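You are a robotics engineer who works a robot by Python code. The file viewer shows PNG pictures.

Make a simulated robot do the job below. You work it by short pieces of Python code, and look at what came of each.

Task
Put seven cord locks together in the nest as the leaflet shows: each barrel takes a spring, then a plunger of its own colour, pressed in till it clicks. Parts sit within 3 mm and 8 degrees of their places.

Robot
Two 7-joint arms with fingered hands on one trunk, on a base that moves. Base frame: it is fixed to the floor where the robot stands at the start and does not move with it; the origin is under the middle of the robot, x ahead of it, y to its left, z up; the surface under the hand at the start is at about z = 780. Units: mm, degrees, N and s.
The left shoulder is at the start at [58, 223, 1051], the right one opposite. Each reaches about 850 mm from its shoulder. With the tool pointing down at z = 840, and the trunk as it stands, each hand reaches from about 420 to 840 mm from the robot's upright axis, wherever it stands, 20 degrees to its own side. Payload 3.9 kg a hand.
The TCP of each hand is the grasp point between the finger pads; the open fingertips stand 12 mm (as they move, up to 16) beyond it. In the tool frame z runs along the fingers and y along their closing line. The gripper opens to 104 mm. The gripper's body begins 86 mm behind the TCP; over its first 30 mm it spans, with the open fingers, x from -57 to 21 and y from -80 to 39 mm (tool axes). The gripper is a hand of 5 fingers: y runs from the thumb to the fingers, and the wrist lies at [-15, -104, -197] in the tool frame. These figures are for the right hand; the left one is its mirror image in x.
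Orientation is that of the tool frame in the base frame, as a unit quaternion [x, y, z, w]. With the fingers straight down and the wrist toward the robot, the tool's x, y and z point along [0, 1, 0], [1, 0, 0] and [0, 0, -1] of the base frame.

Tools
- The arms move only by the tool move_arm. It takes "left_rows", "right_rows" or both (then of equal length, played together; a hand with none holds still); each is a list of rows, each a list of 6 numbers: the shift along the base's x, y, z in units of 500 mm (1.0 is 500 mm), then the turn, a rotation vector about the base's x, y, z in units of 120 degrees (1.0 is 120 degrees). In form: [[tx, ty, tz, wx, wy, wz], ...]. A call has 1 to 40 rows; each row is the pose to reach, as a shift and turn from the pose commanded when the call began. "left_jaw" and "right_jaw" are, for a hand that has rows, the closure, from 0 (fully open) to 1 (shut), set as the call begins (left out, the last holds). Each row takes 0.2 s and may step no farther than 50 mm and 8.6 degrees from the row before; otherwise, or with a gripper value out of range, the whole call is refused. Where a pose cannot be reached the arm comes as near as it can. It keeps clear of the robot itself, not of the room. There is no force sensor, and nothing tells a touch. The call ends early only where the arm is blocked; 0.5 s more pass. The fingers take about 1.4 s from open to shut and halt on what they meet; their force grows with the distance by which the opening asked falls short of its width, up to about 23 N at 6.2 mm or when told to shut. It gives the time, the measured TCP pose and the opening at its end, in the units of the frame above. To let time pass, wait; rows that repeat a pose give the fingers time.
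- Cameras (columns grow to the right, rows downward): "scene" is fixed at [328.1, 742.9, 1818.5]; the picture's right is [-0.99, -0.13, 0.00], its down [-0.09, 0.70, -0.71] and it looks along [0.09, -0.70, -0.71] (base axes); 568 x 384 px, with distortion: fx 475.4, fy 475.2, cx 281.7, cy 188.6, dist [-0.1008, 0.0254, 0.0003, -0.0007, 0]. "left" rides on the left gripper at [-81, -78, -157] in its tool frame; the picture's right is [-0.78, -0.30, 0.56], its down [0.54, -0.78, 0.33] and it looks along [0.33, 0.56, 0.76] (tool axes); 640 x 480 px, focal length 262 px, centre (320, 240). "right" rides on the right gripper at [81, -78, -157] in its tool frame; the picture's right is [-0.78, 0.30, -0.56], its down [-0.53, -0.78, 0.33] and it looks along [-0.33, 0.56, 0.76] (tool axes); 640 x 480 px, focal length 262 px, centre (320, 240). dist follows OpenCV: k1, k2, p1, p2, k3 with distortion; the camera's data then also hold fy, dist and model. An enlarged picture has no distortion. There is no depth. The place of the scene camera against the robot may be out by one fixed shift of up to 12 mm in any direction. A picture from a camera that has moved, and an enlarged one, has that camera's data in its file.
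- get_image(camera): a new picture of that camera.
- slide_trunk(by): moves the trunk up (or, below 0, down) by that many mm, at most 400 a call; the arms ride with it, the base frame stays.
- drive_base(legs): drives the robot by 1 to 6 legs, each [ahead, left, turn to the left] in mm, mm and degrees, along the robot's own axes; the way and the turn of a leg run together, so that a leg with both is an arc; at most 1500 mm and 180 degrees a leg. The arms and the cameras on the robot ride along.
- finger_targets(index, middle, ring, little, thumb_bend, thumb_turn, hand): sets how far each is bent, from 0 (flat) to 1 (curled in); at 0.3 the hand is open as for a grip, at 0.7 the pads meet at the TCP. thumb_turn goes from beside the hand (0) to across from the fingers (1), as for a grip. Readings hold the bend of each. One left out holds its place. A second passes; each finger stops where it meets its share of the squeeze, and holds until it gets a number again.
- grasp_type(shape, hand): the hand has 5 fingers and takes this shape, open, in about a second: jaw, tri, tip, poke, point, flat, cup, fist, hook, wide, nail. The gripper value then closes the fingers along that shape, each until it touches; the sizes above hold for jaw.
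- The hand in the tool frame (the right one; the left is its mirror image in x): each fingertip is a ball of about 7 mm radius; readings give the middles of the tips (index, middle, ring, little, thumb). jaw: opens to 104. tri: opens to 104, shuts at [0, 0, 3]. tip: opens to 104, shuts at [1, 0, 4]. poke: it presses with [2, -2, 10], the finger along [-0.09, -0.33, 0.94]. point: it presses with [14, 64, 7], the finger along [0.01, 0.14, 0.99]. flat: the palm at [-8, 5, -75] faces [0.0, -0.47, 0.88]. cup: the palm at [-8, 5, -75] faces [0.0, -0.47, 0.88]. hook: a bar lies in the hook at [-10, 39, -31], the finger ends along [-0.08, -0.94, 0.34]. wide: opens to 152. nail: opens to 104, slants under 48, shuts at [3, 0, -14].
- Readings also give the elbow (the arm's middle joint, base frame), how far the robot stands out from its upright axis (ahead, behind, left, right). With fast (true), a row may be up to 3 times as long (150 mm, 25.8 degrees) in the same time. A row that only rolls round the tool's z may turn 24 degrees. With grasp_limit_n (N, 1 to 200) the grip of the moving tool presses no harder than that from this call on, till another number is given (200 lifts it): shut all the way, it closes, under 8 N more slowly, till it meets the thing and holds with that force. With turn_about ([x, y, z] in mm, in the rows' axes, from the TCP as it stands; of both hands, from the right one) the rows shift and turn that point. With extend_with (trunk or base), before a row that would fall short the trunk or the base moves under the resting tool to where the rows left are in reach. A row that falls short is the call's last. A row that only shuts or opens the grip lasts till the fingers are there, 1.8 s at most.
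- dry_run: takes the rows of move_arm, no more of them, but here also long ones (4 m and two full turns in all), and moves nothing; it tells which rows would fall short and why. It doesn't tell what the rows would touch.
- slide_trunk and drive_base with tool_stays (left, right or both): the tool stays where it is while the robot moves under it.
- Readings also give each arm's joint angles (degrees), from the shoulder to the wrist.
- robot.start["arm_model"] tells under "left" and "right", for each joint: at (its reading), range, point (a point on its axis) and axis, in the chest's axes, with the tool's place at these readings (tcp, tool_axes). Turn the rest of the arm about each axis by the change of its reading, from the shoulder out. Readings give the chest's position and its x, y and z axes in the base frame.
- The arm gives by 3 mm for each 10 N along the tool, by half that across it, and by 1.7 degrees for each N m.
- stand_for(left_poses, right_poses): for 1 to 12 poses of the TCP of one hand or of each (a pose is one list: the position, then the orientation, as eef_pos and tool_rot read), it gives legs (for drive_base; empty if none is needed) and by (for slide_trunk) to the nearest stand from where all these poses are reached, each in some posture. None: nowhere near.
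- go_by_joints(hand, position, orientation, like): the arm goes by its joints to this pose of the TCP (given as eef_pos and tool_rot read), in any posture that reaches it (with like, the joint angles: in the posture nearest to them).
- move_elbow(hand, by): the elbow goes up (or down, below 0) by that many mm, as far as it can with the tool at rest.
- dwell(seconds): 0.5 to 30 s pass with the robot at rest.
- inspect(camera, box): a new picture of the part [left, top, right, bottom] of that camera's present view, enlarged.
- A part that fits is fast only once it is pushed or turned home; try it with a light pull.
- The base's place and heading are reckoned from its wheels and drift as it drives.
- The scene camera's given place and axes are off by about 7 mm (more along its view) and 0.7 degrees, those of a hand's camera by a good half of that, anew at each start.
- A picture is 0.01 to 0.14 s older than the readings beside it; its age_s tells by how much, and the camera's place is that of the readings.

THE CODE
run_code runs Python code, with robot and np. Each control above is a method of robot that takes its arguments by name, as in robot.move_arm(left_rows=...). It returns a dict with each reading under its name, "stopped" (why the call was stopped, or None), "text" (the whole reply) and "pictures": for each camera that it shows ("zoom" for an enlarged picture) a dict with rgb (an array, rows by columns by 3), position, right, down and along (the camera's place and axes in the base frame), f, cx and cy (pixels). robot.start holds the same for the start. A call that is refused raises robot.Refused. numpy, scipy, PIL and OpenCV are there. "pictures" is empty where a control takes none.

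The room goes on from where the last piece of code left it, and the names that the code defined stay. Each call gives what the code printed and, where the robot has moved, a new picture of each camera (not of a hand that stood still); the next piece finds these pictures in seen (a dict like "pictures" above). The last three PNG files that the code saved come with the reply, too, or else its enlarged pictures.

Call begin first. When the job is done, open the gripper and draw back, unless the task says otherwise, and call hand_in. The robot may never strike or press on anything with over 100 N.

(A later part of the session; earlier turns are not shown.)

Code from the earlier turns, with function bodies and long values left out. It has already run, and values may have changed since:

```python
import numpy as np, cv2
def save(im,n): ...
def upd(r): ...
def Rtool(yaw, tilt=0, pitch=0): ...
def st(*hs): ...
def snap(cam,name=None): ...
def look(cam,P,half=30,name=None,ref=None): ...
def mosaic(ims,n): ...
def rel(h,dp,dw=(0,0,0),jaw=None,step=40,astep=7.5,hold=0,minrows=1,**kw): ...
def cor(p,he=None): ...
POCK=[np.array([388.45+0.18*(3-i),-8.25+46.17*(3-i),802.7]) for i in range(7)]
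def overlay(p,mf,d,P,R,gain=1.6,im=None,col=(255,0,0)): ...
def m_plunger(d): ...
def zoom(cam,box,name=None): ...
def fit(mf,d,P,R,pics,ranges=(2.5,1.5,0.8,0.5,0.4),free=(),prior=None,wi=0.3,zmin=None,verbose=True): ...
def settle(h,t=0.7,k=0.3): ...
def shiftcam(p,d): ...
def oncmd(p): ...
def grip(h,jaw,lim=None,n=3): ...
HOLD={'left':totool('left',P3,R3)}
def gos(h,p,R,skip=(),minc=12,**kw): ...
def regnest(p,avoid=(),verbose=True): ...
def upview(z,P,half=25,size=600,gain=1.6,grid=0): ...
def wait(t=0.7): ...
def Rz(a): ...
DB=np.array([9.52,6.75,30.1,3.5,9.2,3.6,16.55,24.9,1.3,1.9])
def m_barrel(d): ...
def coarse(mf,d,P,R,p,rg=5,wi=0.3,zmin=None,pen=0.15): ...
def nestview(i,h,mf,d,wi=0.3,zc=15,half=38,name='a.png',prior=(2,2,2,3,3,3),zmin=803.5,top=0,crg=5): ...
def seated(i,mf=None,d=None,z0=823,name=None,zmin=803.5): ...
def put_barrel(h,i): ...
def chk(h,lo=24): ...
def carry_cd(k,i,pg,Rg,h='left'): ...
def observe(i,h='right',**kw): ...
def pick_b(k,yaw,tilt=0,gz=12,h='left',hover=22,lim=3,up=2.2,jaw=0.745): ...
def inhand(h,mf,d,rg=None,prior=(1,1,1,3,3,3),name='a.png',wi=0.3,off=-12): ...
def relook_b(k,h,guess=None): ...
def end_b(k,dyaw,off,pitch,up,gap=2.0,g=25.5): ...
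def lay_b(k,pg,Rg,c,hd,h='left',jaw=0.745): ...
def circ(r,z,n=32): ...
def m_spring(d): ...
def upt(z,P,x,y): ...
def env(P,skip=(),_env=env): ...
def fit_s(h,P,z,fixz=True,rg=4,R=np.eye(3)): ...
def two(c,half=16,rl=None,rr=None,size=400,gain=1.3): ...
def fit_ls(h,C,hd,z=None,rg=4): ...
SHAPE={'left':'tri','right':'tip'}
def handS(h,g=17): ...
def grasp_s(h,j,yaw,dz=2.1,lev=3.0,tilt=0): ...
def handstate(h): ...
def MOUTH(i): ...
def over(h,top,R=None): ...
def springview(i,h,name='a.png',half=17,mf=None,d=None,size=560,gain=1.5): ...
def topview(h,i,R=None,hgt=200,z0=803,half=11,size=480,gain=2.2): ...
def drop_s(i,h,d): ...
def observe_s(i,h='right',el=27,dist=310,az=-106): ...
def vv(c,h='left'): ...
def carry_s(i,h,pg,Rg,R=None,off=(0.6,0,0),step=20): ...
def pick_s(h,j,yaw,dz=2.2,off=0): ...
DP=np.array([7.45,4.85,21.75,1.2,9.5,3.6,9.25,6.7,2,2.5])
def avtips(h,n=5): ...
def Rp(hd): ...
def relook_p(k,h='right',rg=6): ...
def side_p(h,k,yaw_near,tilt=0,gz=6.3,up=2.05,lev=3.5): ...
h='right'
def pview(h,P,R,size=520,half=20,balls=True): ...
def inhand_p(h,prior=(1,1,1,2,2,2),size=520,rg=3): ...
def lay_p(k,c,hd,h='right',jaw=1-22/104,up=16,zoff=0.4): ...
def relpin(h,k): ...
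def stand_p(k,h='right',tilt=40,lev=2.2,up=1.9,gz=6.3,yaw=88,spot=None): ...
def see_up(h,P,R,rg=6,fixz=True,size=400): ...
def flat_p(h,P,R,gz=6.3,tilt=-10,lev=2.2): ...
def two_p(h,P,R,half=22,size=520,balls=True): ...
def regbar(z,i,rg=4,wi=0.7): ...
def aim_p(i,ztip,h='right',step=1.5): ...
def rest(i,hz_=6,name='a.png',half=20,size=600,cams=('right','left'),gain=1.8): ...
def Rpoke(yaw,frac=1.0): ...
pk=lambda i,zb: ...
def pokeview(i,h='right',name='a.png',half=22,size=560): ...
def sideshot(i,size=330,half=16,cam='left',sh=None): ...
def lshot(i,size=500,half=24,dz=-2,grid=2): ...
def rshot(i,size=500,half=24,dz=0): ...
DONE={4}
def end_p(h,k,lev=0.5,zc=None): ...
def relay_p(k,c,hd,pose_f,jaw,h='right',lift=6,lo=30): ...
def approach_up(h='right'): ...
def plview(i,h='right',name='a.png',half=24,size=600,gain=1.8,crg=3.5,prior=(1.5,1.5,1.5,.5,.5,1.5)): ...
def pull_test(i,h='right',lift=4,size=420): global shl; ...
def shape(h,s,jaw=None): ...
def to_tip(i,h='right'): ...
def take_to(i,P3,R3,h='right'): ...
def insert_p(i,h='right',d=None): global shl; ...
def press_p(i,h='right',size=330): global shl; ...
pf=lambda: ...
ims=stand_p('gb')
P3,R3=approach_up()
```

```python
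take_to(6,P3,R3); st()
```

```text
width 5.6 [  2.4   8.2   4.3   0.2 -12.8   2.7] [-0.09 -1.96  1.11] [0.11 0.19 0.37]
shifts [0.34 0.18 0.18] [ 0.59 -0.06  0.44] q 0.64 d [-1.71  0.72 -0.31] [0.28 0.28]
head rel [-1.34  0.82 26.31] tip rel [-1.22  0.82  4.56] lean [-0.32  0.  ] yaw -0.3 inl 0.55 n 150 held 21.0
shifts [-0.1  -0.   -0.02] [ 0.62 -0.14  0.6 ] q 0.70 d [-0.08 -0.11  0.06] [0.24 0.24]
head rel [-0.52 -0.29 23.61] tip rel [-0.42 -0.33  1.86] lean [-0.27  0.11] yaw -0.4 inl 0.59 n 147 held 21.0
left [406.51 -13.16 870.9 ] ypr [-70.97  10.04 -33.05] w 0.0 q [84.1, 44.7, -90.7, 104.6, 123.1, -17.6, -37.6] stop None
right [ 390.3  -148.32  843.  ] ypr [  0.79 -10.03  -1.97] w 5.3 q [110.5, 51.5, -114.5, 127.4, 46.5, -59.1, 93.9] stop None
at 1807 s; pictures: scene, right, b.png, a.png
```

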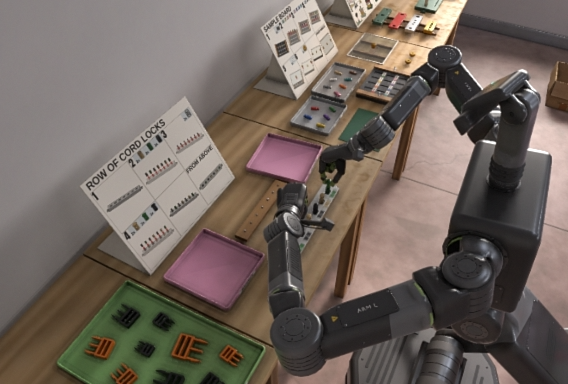

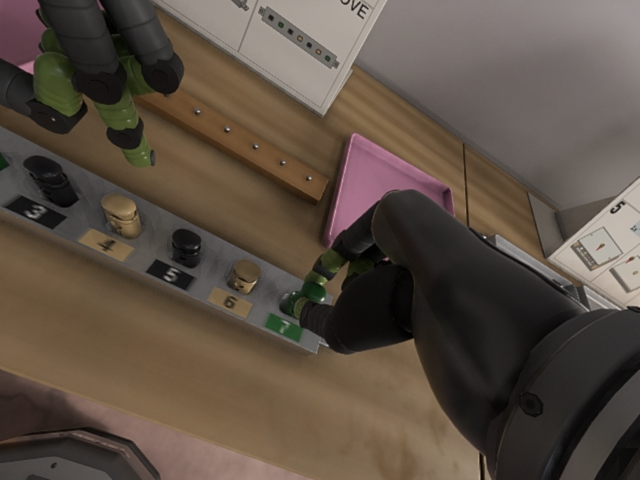

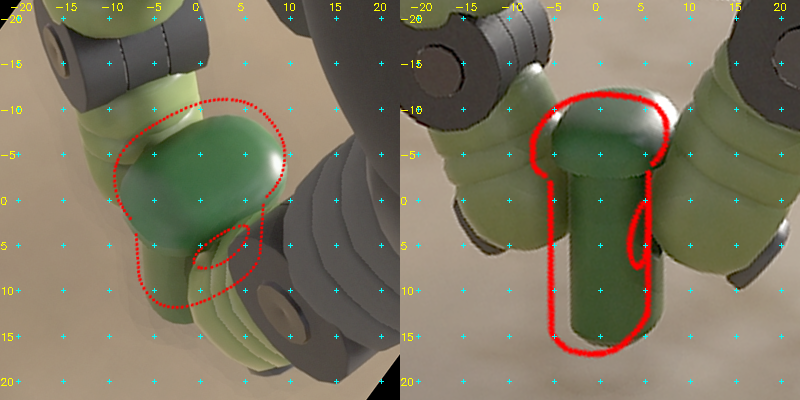

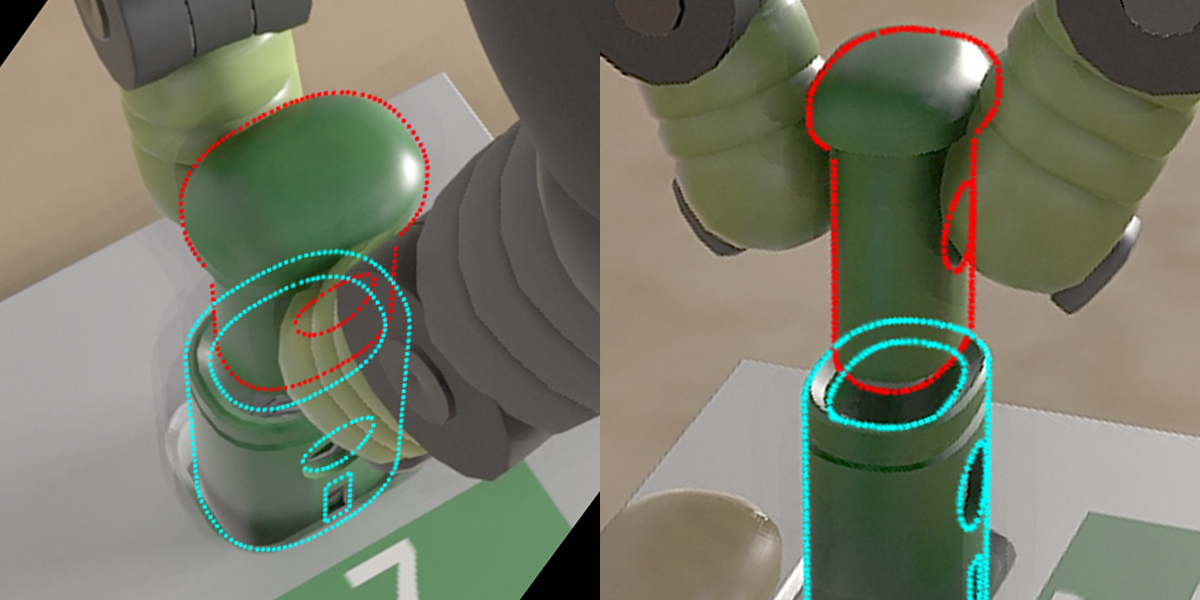

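```python
HOLD[h]=plview.T; insert_p(6,d=[0.35,0.25])
```

```text
shifts [-0.47 -0.12  0.11] [ 0.57 -0.19  0.66] q 0.83 d [-0.04  0.18 -0.08] [0.11 0.11]
head rel [-0.58  0.02 13.79] tip rel [-0.44 -0.04 -7.96] lean [-0.36  0.16] yaw -0.7 inl 0.66 n 94 held 21.0
width 19.1 [ -0.4  18.2   5.3  -0.1 -18.7   3.7] [0.54 0.47 0.91] [ 0.01 -0.05  0.01]
at 1814 s; pictures: scene, right, a.png
```

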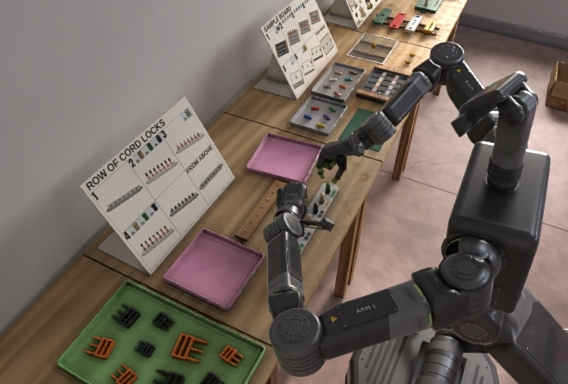

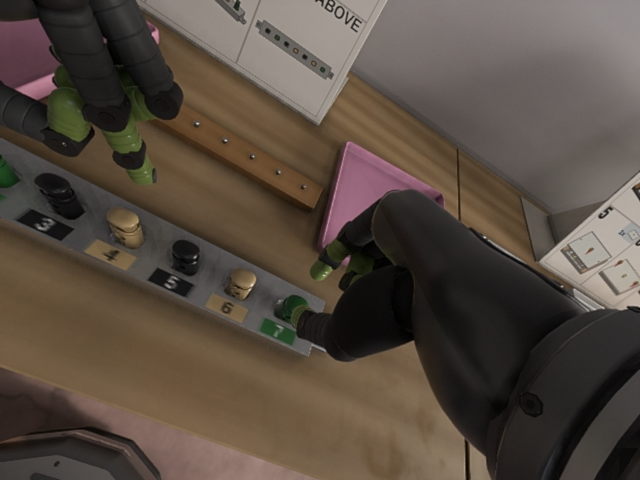

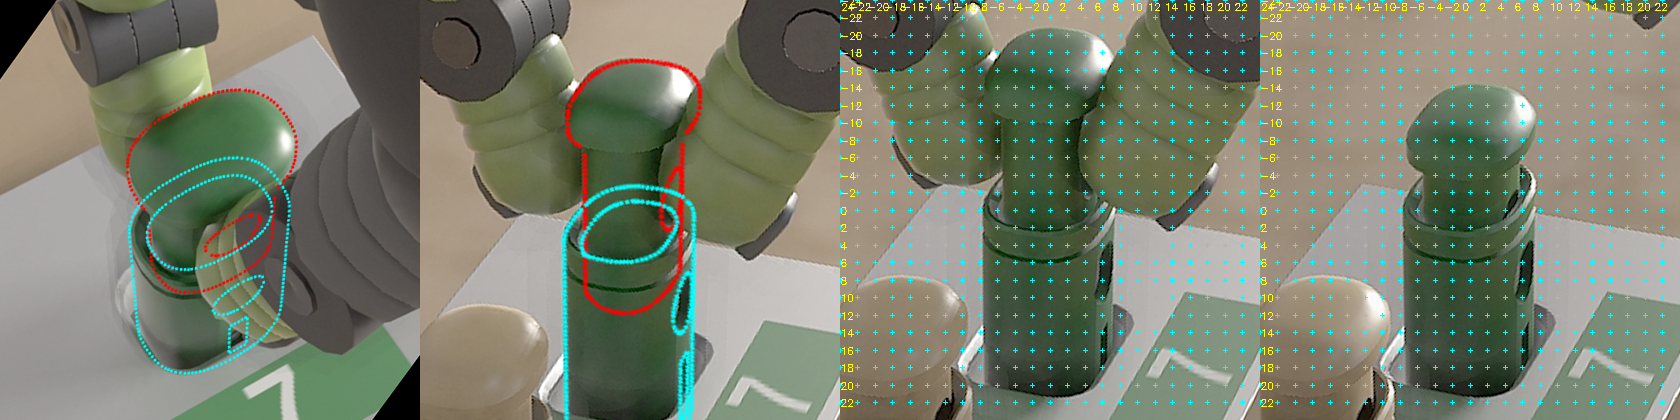

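```python
ims=press_p(6); save(mosaic(ims+[np.zeros_like(ims[0])]*(8-len(ims)),4),'b.png')
to_tip(6); save(mosaic(pull_test(6,size=520),3),'a.png')
```

```text
reg right [-0.67 -0.8  -0.22] n 215 inl 0.84
use [-0.53 -0.61 -0.47]
15 [-1.09 -0.44 -0.06] [2.2, 1.4, 3.2]
12 [-0.38  0.56  3.74] [1.5, 1.7, 3.6]
10 [0.48 0.23 5.64] [2.0, 1.4, 2.7]
9 [0.28 0.79 5.24] [2.0, 1.4, 2.7]
width 24.8 [  0.9  18.3   4.2  -0.2 -21.3   3.2] [ 1.6  -0.22 -1.2 ] [-0.22  0.02  0.  ]
width 12.8 [  0.5  11.9   4.   -0.6 -14.1   2.6] [ 0.03 -0.15  0.67] [0.06 0.11 0.07]
held 26.2
width 23.5 [  1.1  18.4   4.3  -0.5 -18.9   2.8] [ 0.62 -1.21  1.17] [0.06 0.11 0.07]
at 1849 s; pictures: scene, right, b.png, a.png
```

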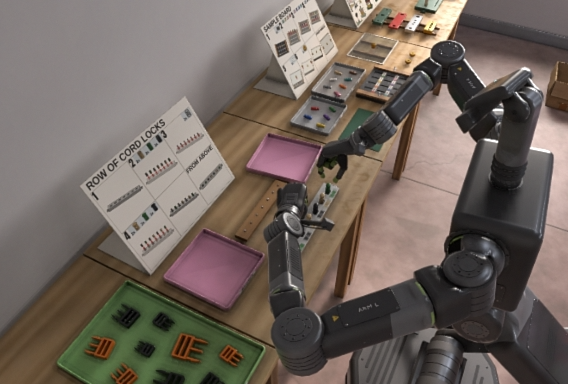

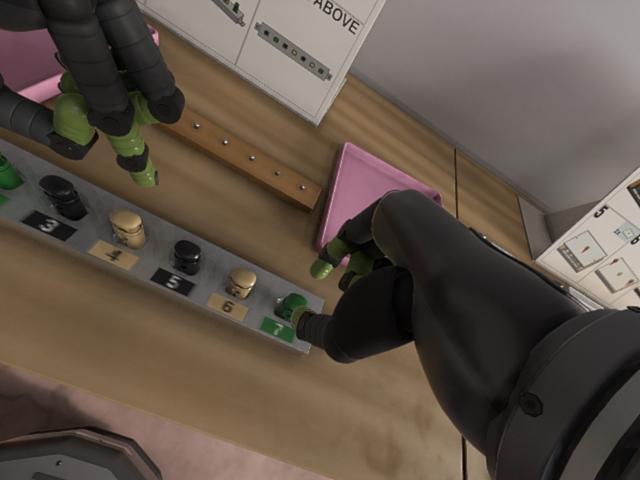

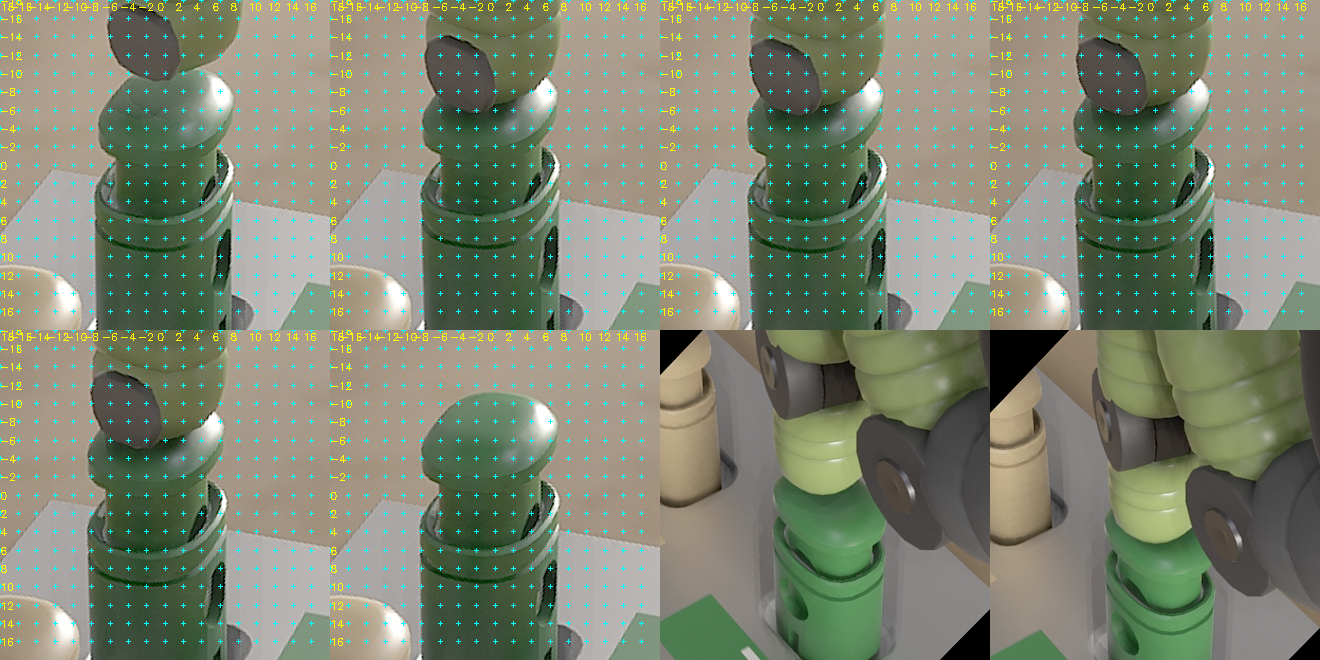

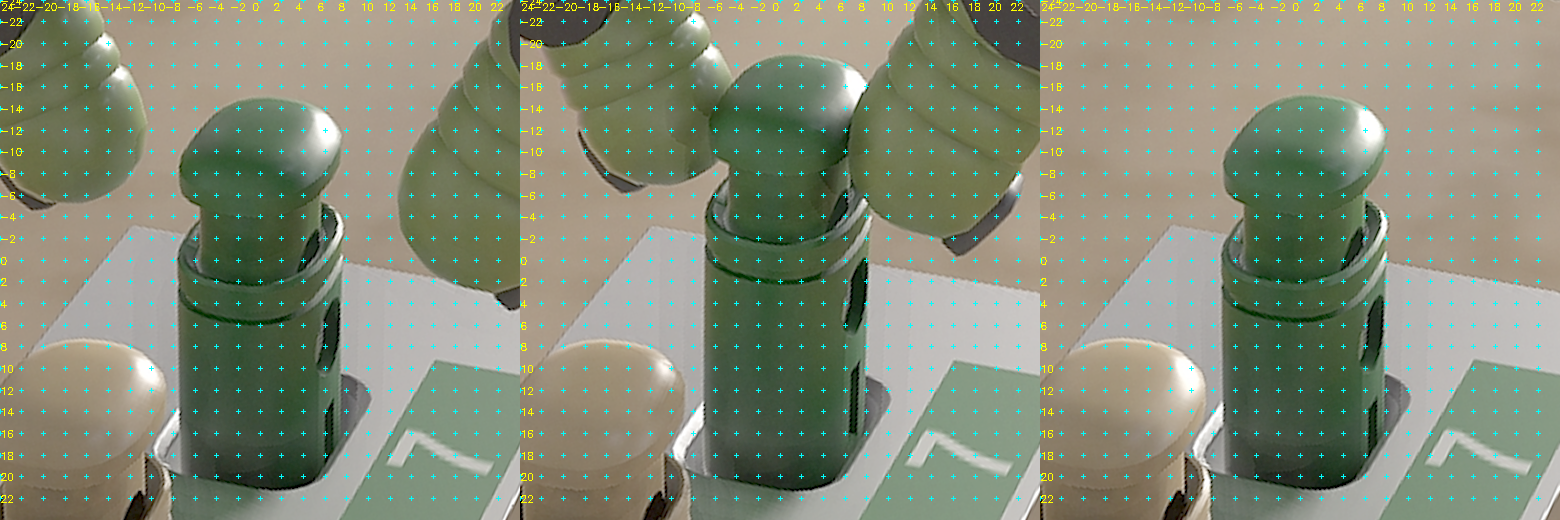

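```python
DONE.add(6)
rel('left',[20,30,40]); gos('left',[470,200,930],Rtool(-45,0,-10))
rel('right',[15,0,40])
def m_lock(d):
    B=m_barrel(DB); Pm=m_plunger(DP); off=np.array([0,0,d[0]])
    stem=Pm[0][0]+off; stem=stem.copy(); stem[:,2]=np.maximum(stem[:,2],0)
    return [B[0][0],stem,Pm[0][1]+off],B[1][:4]
res={i:[] for i in range(7)}; fulls=[]
for pos,R,ids in [([430,-150,880],Rtool(20,10,-20),(4,5,6)),([430,-50,880],Rtool(20,10,-20),(2,3,4)),([430,40,880],Rtool(20,10,-20),(0,1,2)),
                  ([500,-150,900],Rtool(75,-10),(4,5,6)),([500,-20,900],Rtool(75,-10),(2,3,4)),([490,60,900],Rtool(70,-10),(0,1))]:
    gos('right',pos,R); settle('right',0.5); ref=cor(snap('right'))
    for i in ids:
        zr=regnest(oncmd(look('right',POCK[i]+[-6,0,8],55,ref=ref)),verbose=False); sh=zr.get('shift',np.zeros(3))
        z=shiftcam(oncmd(look('right',MOUTH(i)-[0,0,4],26,ref=ref)),sh); z['hands']=zr['hands']; res[i].append(z)
ims=[];ims2=[]
for i in range(7):
    P,R,d,q=fit(m_lock,[7.0],MOUTH(i),Rz(90.2),res[i],free=(0,),prior=(2,2,2,4,4,4),ranges=(1.5,1,.7,.5),zmin=804,wi=0.6,verbose=False)
    print(i+1,'offset',P-MOUTH(i),'lean',np.degrees(R[:2,2]),'turn %.1f'%(np.degrees(np.arctan2(R[1,0],R[0,0]))-90.2),'head gap %.1f'%d[0],'inl %.2f'%q)
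    for L,z in((ims,res[i][0]),(ims2,res[i][-1])): L.append(upview({**z,'rgb':overlay(z,m_lock,d,P,R)},MOUTH(i)-[0,0,4],22,260,gain=1))
save(mosaic(ims+ims2,7),'a.png')
```

```text
1 offset [ 0.2   0.39 -0.03] lean [0.79 0.27] turn -0.2 head gap 7.4 inl 0.67
2 offset [-0.51  0.01 -0.12] lean [ 1.19 -0.25] turn -0.3 head gap 7.0 inl 0.92
3 offset [ 0.16  0.14 -0.41] lean [ 0.46 -0.15] turn 0.8 head gap 6.7 inl 0.75
4 offset [-0.   -0.2  -0.03] lean [ 0.82 -0.29] turn 0.4 head gap 6.9 inl 0.95
5 offset [-0.53 -0.29 -0.42] lean [ 0.12 -0.49] turn 1.8 head gap 6.7 inl 0.72
6 offset [-0.63  0.16 -0.26] lean [ 0.31 -0.11] turn 0.7 head gap 7.1 inl 0.87
7 offset [-0.5  -0.43  0.01] lean [ 1.76 -1.46] turn -0.7 head gap 6.2 inl 0.84
at 1865 s; pictures: scene, right, left, a.png
```

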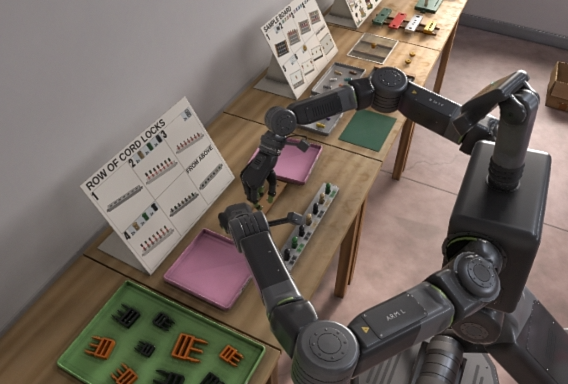

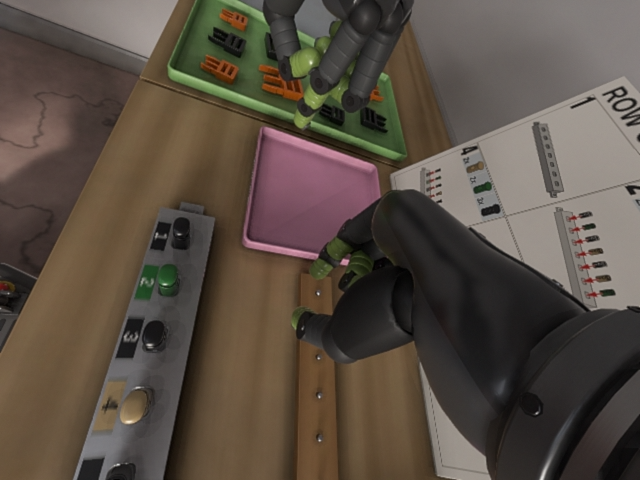

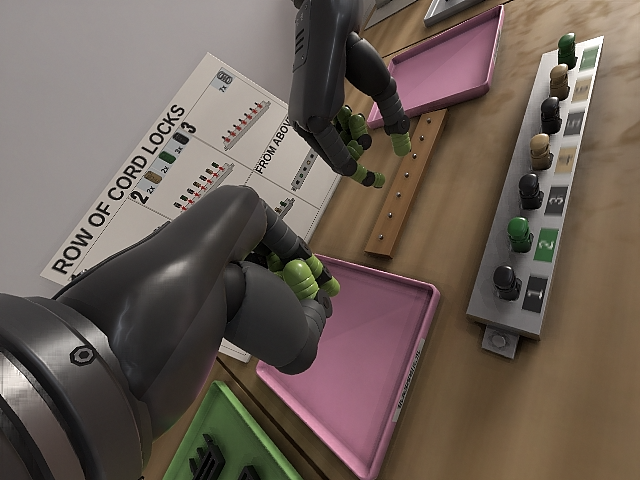

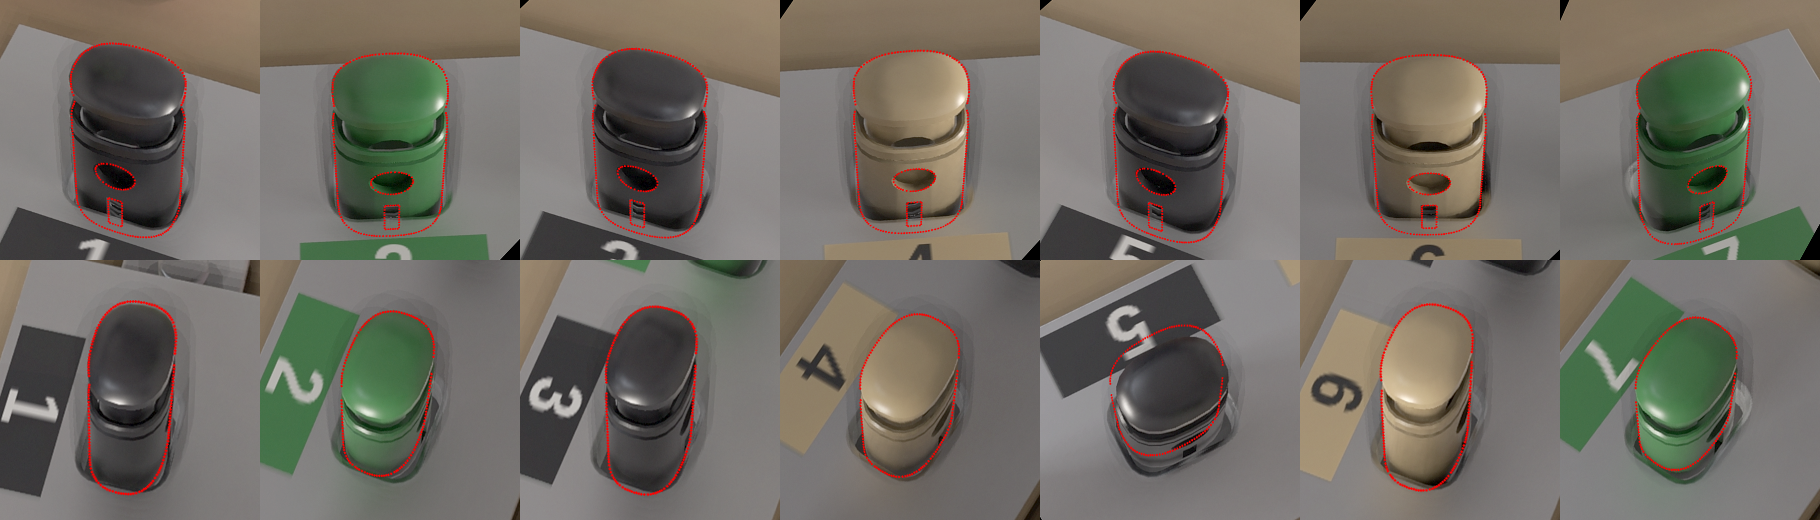

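```python
gos('right',[470,-100,930],Rtool(50,0)); gos('right',[450,-260,960],Rtool(20,0)); gos('left',[450,250,960],Rtool(-20,0))
for hh_ in ('left','right'):
    upd(robot.grasp_type(shape='jaw',hand=hh_)); SHAPE[hh_]='jaw'; grip(hh_,0.0,200)
wait(3); st()
save(zoom('scene',[150,120,360,310])['rgb'],'a.png')
z=oncmd(look('left',POCK[3]+[0,0,15],150,ref=cor(snap('left')))); save(upview(z,POCK[3]+[0,0,15],130,800,gain=1.4),'b.png')
```

```text
width 96.4 [ -5.5  58.4   3.1  -0.2 -58.3   0.8] [-0.3  -0.47 -1.9 ] [-0.33 -0.32  0.17]
width 96.5 [  6.2  58.2   3.8   0.2 -59.5   2.1] [-0.21  1.2   0.2 ] [-0.46  0.09 -0.01]
left [449.67 249.62 958.1 ] ypr [-19.83   0.2   -0.41] w 96.4 q [127.1, 61.9, -111.1, 109.1, 86.2, -57.0, 30.8] stop None
right [ 449.79 -258.8   960.2 ] ypr [19.99  0.4   0.24] w 96.5 q [136.0, 58.4, -123.2, 107.2, 91.4, -51.4, 28.2] stop None
at 1877 s; pictures: scene, right, left, a.png, b.png
```

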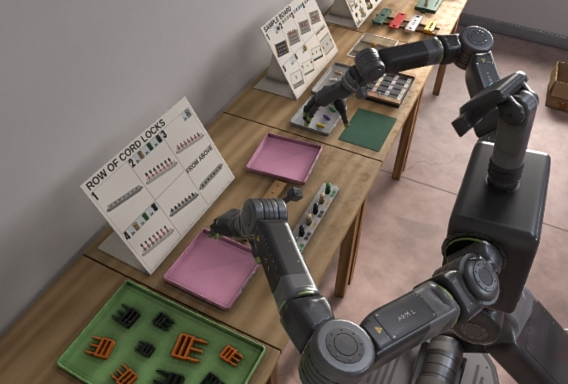

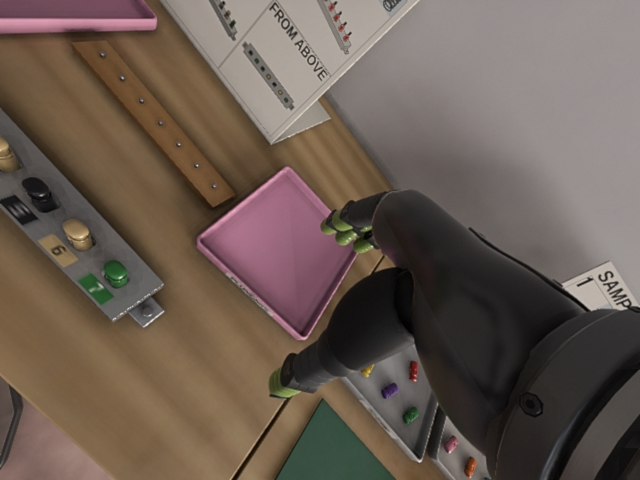

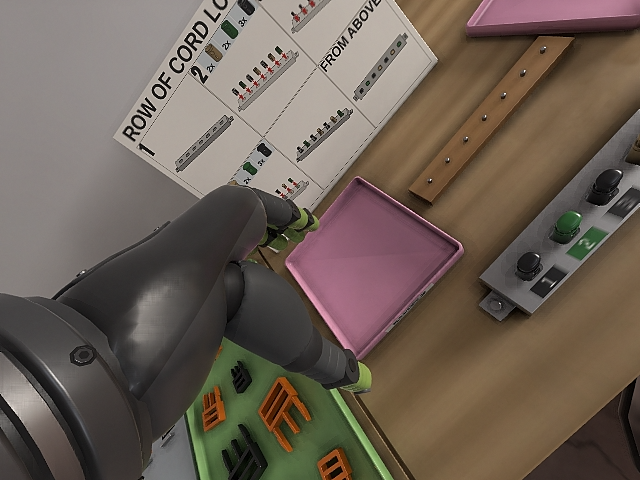

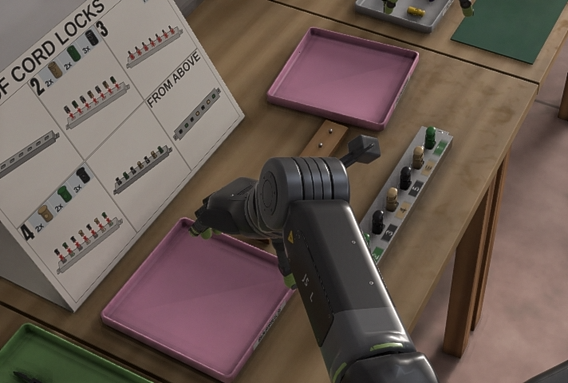

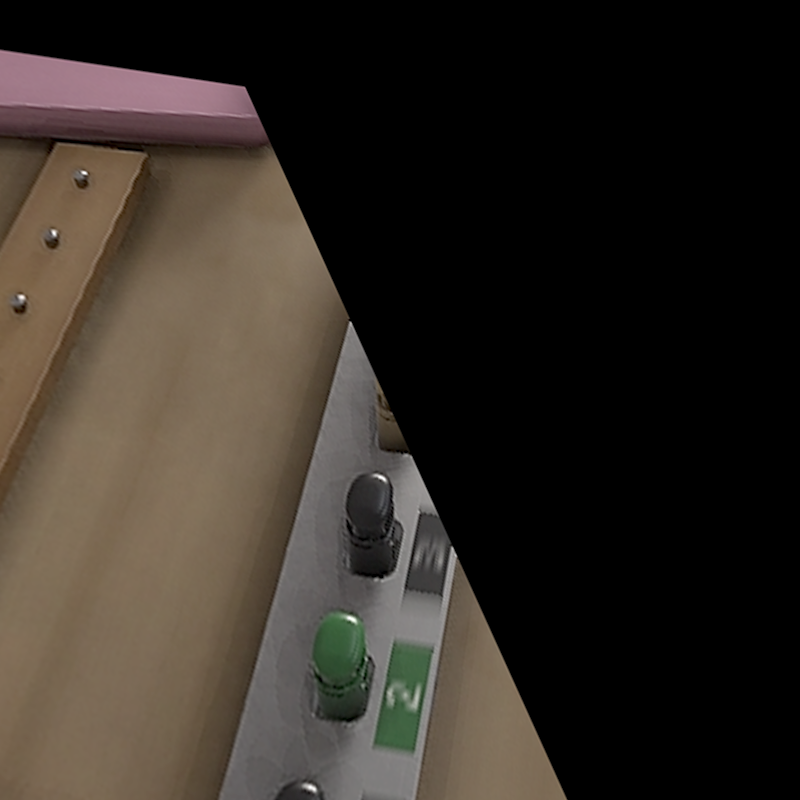

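Request:
hand_in()

```text
Handed in.
```

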